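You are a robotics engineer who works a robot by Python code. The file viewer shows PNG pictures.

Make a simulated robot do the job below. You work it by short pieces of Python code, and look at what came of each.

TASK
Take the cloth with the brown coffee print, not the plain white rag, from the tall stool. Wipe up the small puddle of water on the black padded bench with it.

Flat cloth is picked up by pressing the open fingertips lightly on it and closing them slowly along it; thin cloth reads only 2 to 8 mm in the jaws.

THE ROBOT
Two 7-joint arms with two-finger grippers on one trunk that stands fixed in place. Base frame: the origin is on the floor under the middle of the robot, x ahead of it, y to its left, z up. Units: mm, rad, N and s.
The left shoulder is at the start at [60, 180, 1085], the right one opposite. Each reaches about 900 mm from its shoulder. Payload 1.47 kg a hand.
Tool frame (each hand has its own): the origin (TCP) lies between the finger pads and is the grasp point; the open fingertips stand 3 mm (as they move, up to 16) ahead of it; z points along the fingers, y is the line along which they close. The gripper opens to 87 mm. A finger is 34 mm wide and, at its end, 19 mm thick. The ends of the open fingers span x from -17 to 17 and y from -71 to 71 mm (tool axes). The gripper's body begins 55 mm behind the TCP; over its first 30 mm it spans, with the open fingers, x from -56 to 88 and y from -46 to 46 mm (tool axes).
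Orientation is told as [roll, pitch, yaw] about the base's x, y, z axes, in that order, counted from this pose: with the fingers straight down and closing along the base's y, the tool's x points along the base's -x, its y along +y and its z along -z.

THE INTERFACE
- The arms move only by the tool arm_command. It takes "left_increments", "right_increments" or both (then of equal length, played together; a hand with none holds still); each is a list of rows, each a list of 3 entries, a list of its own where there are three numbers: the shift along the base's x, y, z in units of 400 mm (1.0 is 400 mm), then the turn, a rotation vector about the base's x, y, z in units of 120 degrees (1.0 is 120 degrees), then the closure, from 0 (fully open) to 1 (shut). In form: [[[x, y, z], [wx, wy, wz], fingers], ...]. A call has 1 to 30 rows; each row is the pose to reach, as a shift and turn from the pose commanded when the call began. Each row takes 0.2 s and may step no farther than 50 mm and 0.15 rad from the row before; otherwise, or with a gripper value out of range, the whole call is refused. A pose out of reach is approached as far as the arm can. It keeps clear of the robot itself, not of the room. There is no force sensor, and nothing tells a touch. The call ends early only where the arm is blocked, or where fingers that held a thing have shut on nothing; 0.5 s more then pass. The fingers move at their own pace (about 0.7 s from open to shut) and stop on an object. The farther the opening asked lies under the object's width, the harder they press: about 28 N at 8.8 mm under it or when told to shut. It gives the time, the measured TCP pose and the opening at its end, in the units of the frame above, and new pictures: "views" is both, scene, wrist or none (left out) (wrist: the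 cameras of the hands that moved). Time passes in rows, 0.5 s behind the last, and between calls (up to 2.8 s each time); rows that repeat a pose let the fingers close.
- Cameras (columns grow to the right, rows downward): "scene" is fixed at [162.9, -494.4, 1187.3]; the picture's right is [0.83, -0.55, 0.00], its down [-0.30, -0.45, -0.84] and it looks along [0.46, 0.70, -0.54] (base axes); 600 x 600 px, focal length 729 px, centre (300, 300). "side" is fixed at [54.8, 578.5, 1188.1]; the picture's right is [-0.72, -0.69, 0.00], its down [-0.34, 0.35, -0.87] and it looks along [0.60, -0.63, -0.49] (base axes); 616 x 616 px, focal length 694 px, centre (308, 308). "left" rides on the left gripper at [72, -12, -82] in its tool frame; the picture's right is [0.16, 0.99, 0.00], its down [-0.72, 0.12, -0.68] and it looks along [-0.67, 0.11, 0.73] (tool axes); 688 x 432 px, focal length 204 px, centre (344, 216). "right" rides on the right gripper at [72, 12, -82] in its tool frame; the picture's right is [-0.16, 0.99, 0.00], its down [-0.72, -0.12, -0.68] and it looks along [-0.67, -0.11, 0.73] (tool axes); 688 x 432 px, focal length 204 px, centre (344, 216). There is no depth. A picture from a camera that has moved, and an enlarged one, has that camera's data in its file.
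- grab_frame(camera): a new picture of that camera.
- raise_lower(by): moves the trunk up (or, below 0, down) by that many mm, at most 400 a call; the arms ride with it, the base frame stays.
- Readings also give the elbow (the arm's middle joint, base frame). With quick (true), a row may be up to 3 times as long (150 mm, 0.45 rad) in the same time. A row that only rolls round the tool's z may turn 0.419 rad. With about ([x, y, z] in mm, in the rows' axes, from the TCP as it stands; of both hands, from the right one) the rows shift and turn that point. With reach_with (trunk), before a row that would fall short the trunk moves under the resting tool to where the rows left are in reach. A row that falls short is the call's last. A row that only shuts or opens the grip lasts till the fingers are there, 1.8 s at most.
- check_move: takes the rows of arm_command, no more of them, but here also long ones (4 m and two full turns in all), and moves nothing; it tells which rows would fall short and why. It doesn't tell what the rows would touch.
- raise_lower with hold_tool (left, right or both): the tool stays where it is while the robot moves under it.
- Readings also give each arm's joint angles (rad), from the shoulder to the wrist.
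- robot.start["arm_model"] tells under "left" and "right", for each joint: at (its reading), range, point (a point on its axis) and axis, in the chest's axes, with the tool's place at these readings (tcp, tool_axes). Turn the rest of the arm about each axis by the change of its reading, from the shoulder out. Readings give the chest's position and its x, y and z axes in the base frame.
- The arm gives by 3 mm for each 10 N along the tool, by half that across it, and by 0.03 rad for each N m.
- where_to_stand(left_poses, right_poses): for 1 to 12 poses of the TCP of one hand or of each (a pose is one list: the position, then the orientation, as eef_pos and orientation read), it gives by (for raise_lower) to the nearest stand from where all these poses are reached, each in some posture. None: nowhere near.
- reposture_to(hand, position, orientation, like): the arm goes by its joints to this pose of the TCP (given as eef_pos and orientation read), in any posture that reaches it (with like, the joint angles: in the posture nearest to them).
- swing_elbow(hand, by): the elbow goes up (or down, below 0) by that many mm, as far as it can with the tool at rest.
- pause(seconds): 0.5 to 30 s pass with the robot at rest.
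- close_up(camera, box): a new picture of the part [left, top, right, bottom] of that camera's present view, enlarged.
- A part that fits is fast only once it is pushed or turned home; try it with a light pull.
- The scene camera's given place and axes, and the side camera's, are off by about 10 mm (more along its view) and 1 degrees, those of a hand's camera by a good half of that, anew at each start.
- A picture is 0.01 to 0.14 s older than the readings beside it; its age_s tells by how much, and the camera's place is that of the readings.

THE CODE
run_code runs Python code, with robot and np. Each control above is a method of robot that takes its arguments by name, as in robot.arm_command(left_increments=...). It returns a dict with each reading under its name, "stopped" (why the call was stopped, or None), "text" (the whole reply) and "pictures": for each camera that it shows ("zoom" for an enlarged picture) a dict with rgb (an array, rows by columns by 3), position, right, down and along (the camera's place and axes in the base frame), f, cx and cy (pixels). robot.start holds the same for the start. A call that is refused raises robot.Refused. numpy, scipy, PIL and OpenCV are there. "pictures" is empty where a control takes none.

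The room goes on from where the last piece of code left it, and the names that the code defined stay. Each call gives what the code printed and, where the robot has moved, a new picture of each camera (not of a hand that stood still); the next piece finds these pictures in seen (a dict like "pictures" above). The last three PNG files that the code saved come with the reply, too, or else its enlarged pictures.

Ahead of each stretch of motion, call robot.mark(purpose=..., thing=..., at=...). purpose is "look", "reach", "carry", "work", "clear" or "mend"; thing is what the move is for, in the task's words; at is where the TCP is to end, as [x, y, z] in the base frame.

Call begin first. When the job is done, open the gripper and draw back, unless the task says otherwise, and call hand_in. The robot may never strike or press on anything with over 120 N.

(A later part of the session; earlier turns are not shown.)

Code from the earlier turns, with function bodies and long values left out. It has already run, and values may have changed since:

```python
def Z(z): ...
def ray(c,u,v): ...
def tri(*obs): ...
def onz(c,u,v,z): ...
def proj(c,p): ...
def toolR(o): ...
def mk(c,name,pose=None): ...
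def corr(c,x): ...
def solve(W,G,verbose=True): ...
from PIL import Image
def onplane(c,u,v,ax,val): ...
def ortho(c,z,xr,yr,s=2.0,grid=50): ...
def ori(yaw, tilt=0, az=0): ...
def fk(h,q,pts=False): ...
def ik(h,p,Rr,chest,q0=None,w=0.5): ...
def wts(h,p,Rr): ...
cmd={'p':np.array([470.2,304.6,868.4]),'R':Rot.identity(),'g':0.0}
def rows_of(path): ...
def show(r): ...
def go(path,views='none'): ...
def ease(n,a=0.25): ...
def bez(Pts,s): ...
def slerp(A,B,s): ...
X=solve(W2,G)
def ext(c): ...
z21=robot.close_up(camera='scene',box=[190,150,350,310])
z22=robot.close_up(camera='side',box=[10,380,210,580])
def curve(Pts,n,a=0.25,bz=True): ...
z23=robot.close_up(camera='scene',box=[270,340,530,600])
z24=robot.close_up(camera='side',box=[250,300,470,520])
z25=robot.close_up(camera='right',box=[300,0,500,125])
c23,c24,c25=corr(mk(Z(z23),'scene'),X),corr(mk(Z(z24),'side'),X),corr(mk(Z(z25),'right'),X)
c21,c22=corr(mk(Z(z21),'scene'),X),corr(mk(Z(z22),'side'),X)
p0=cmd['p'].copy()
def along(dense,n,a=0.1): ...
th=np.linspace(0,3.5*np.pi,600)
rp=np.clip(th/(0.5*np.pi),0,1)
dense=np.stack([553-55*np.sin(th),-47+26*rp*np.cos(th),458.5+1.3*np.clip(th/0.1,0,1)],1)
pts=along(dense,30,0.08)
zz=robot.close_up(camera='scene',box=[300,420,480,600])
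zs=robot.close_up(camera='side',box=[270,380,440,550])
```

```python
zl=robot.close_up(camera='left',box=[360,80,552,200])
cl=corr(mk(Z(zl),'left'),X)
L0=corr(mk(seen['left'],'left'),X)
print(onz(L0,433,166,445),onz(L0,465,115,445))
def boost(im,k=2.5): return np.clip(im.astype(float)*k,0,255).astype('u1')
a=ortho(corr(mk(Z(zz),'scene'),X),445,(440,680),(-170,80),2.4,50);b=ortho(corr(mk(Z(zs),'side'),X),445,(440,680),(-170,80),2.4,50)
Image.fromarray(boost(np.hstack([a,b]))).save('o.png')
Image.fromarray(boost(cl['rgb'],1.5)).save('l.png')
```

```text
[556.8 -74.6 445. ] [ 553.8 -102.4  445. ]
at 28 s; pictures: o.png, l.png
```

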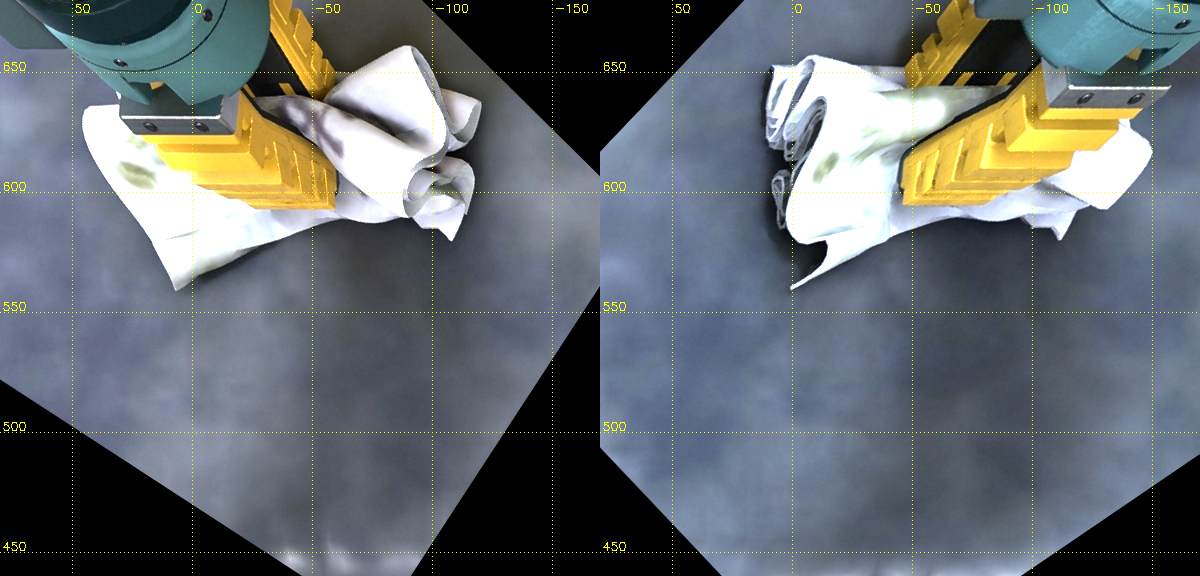

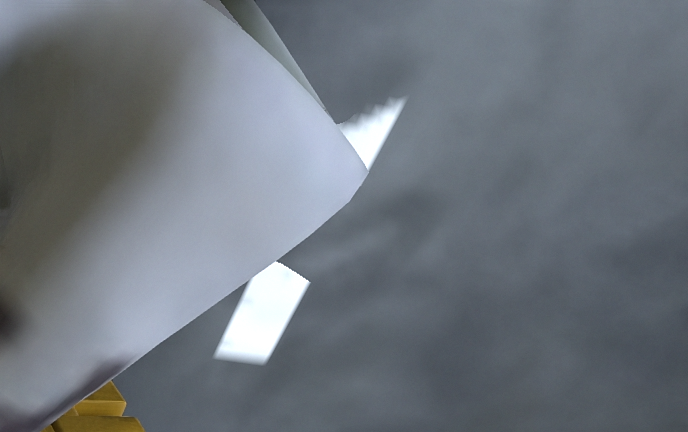

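```python
sheen0=Z(zl)['rgb'].copy()
th=np.linspace(3.5*np.pi,5.5*np.pi,400)
dense=np.stack([553-55*np.sin(th),-47+24*np.cos(th),459.8+0*th],1)
pts=along(dense,24,0.1)
robot.mark(purpose='work',thing='small puddle of water on the black padded bench',at=[float(v) for v in pts[-1]])
r=go([(p,ori(90),1.0) for p in pts])
zz=robot.close_up(camera='scene',box=[300,420,480,600])
zs=robot.close_up(camera='side',box=[270,380,440,550])
zl=robot.close_up(camera='left',box=[360,80,552,200])
sheen1=Z(zl)['rgb']
for s_ in (sheen0,sheen1): print(s_[305:325,250:275].mean((0,1)),s_[305:325,320:345].mean((0,1)))
```

```text
len 257.83289283423176
{'stopped': None, 'clock': 33.4, 'left_eef_pos': [609.7, -50.7, 462.7], 'left_orientation': [-0.001, 0.001, 1.566], 'left_gripper_width': 0.0, 'left_joint angles': [-0.375, 1.974, -0.613, 0.606, 0.403, 0.742, 1.82], 'left_elbow': [369.0, 29.2, 878.6], 'right_eef_pos': [579.8, -159.7, 858.3], 'chest position': [29.0, 0.2, 1005.0]}
cmd [608.  -47.  459.8] [0.    0.    1.571] 1.0
[164.622 175.244 186.838] [62.06 67.12 73.13]
[151.068 160.92  171.984] [66.988 72.456 79.004]
at 34 s; pictures: scene, side, 084_zoom.png, 085_zoom.png, 086_zoom.png
```

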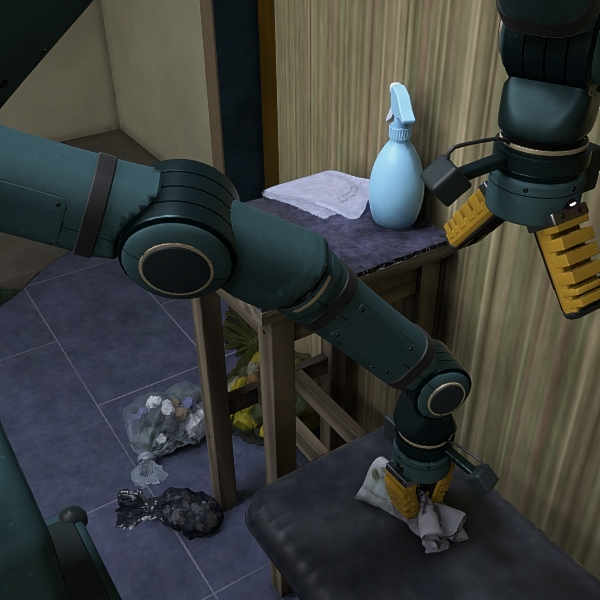

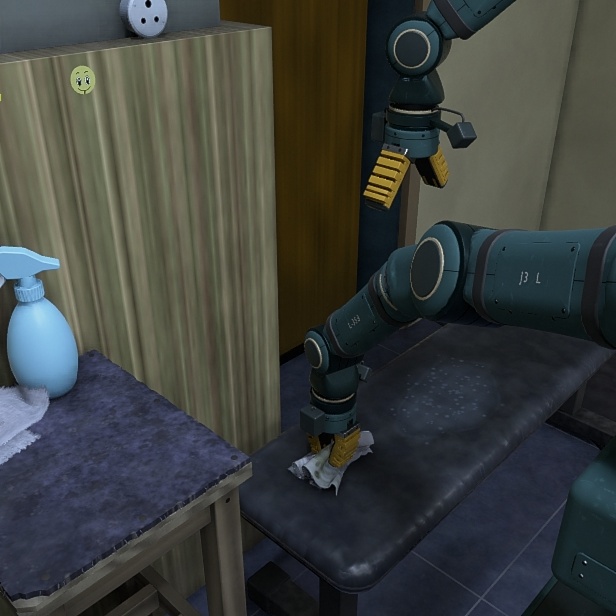

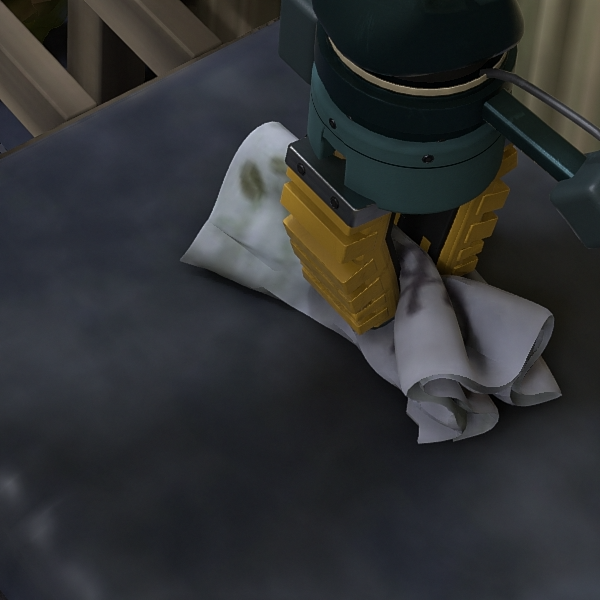

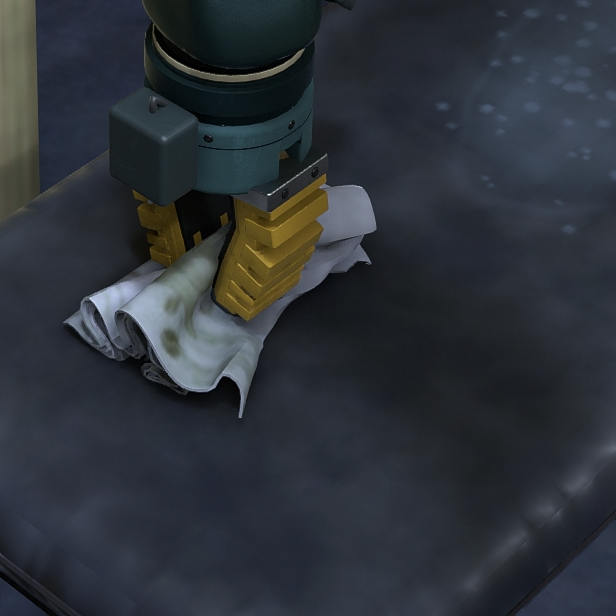

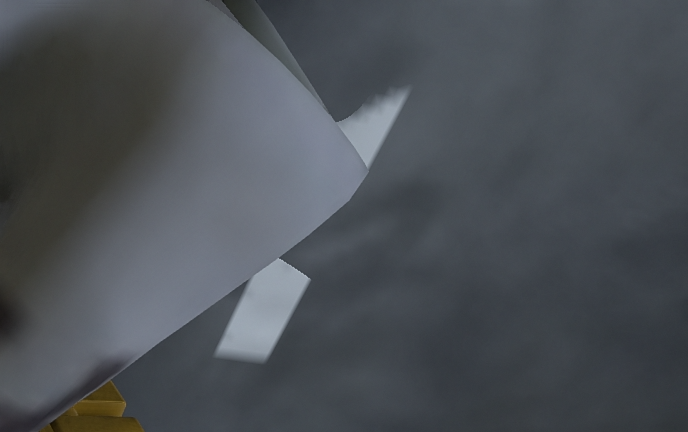

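```python
pts,e=curve([cmd['p'],(604,-50,520),(510,-156,530),(508,-160,465)],13,0.3)
path=[(p,ori(90),1.0) for p in pts]
t=robot.check_move(left_increments=rows_of(path))['text'];print(t)
if 'every row' in t:
    robot.mark(purpose='carry',thing='cloth with the brown coffee print',at=[508,-160,465])
    r=go(path)
    zz=robot.close_up(camera='scene',box=[300,420,480,600])
    zs=robot.close_up(camera='side',box=[270,370,470,570])
    zr=robot.close_up(camera='right',box=[320,0,480,100])
```

```text
every row is in reach
{'stopped': None, 'clock': 36.5, 'left_eef_pos': [508.9, -160.2, 465.9], 'left_orientation': [-0.003, -0.002, 1.568], 'left_gripper_width': 0.0, 'left_joint angles': [-0.71, 1.939, -0.52, 0.915, 0.473, 0.574, 1.972], 'left_elbow': [319.8, -62.6, 922.7], 'right_eef_pos': [579.8, -159.7, 858.2], 'chest position': [29.1, 0.3, 1005.1]}
cmd [ 508. -160.  465.] [0.    0.    1.571] 1.0
at 37 s; pictures: scene, left, side, 090_zoom.png, 091_zoom.png, 092_zoom.png
```

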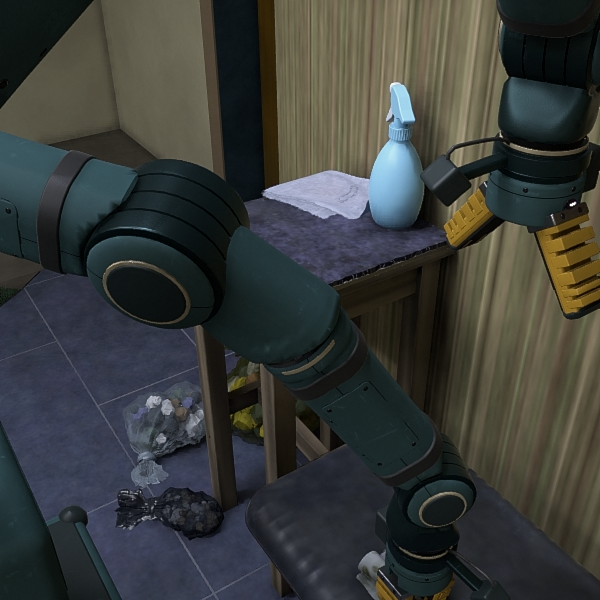

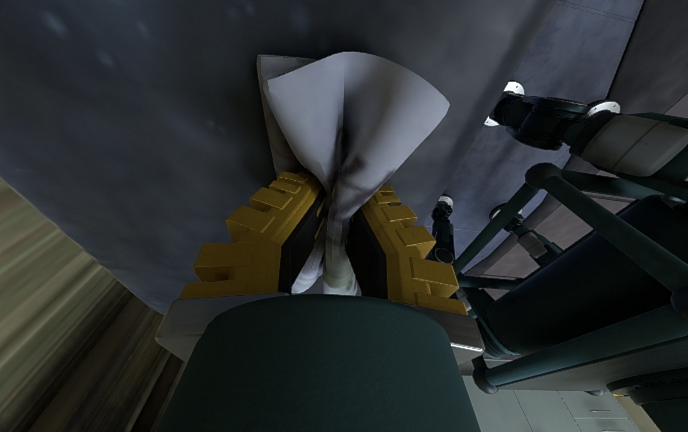

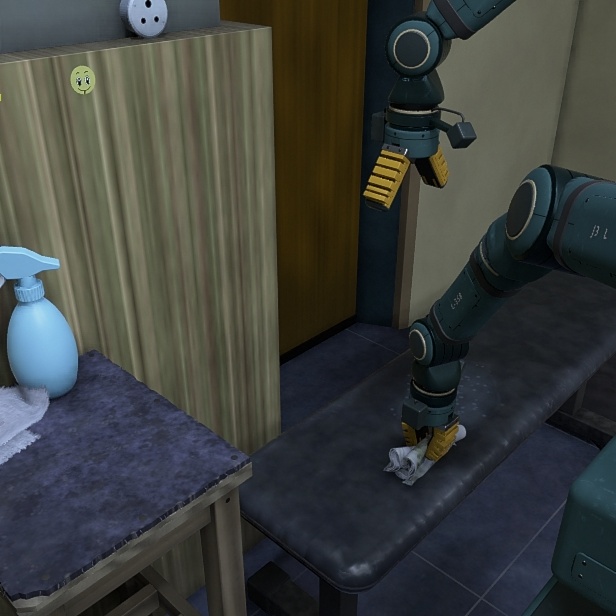

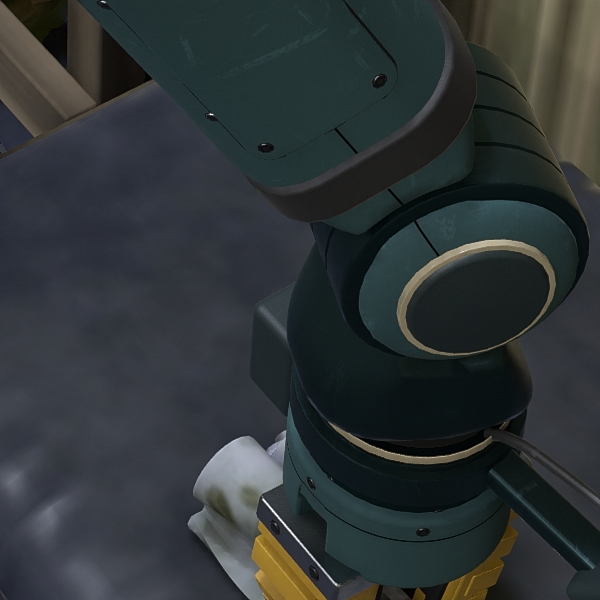

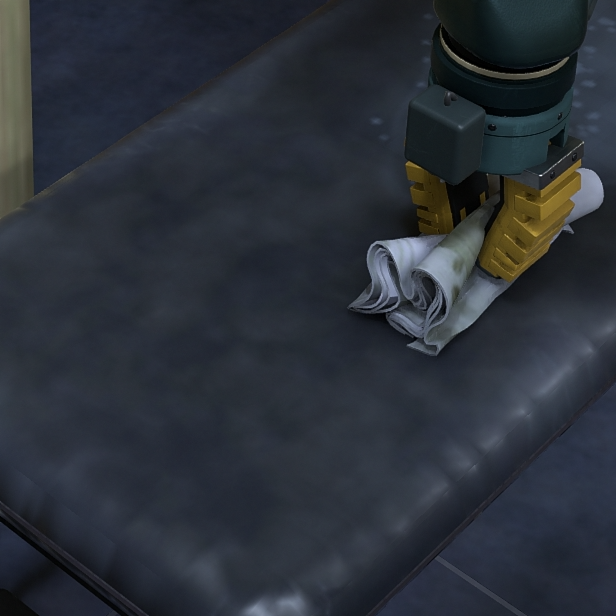

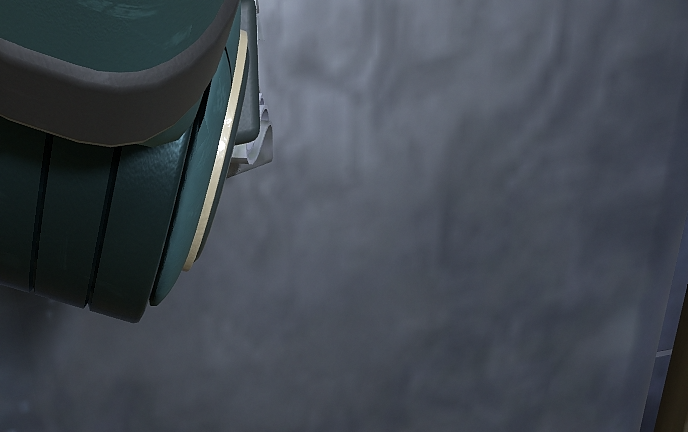

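```python
p0=cmd['p'].copy()
pts,e=curve([p0,(508,-160,550),(490,-110,590),(465,-40,610)],11,0.3)
path=[(p0,ori(90),0.0)]+[(p,ori(90),0.0) for p in pts]
t=robot.check_move(left_increments=rows_of(path))['text'];print(t)
if 'every row' in t:
    robot.mark(purpose='clear',thing='cloth with the brown coffee print',at=[465,-40,610])
    r=go(path)
    zs=robot.close_up(camera='side',box=[270,370,490,590])
    zz=robot.close_up(camera='scene',box=[310,410,500,600])
    zr=robot.close_up(camera='right',box=[260,0,500,150])
```

```text
every row is in reach
{'stopped': None, 'clock': 40.2, 'left_eef_pos': [465.1, -39.5, 606.6], 'left_orientation': [-0.004, 0.001, 1.565], 'left_gripper_width': 87.0, 'left_joint angles': [-0.684, 1.367, -0.414, 1.763, 0.45, 0.244, 1.676], 'left_elbow': [351.9, -10.6, 1118.6], 'right_eef_pos': [580.1, -159.6, 858.0], 'chest position': [30.0, 0.3, 1004.8]}
cmd [465. -40. 610.] [0.    0.    1.571] 0.0
at 40 s; pictures: scene, left, side, 096_zoom.png, 097_zoom.png, 098_zoom.png
```

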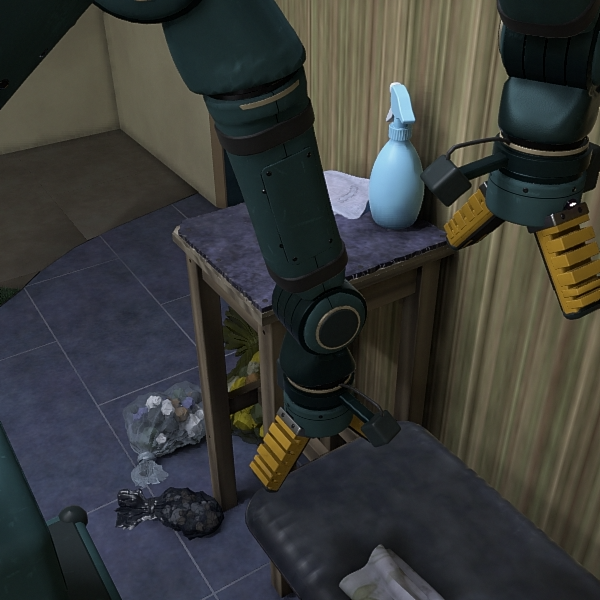

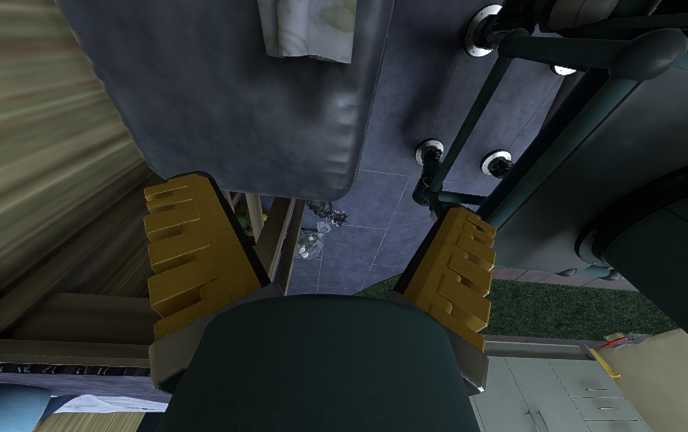

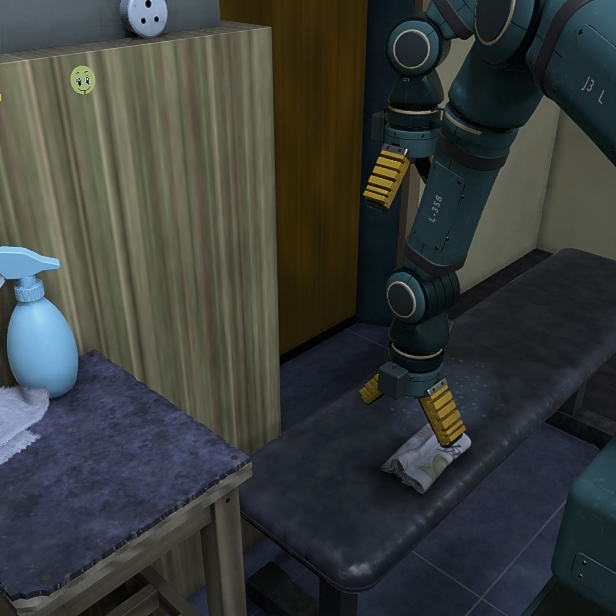

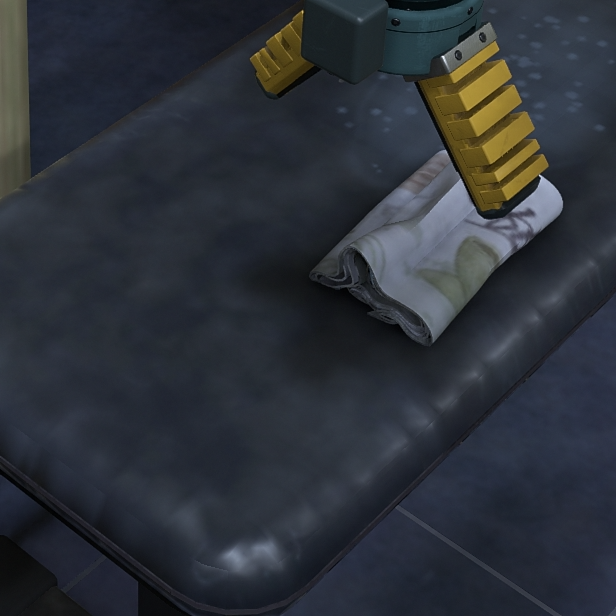

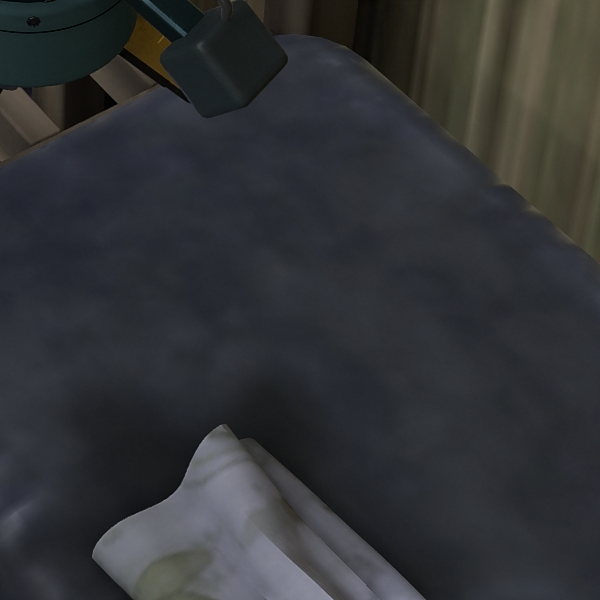

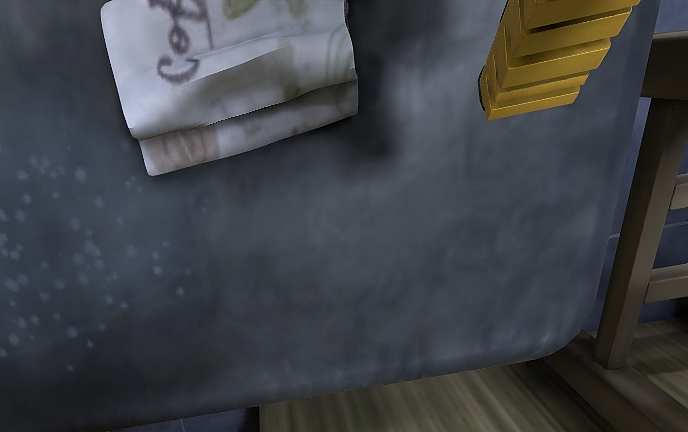

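Request:
hand_in()

```text
Handed in.
```

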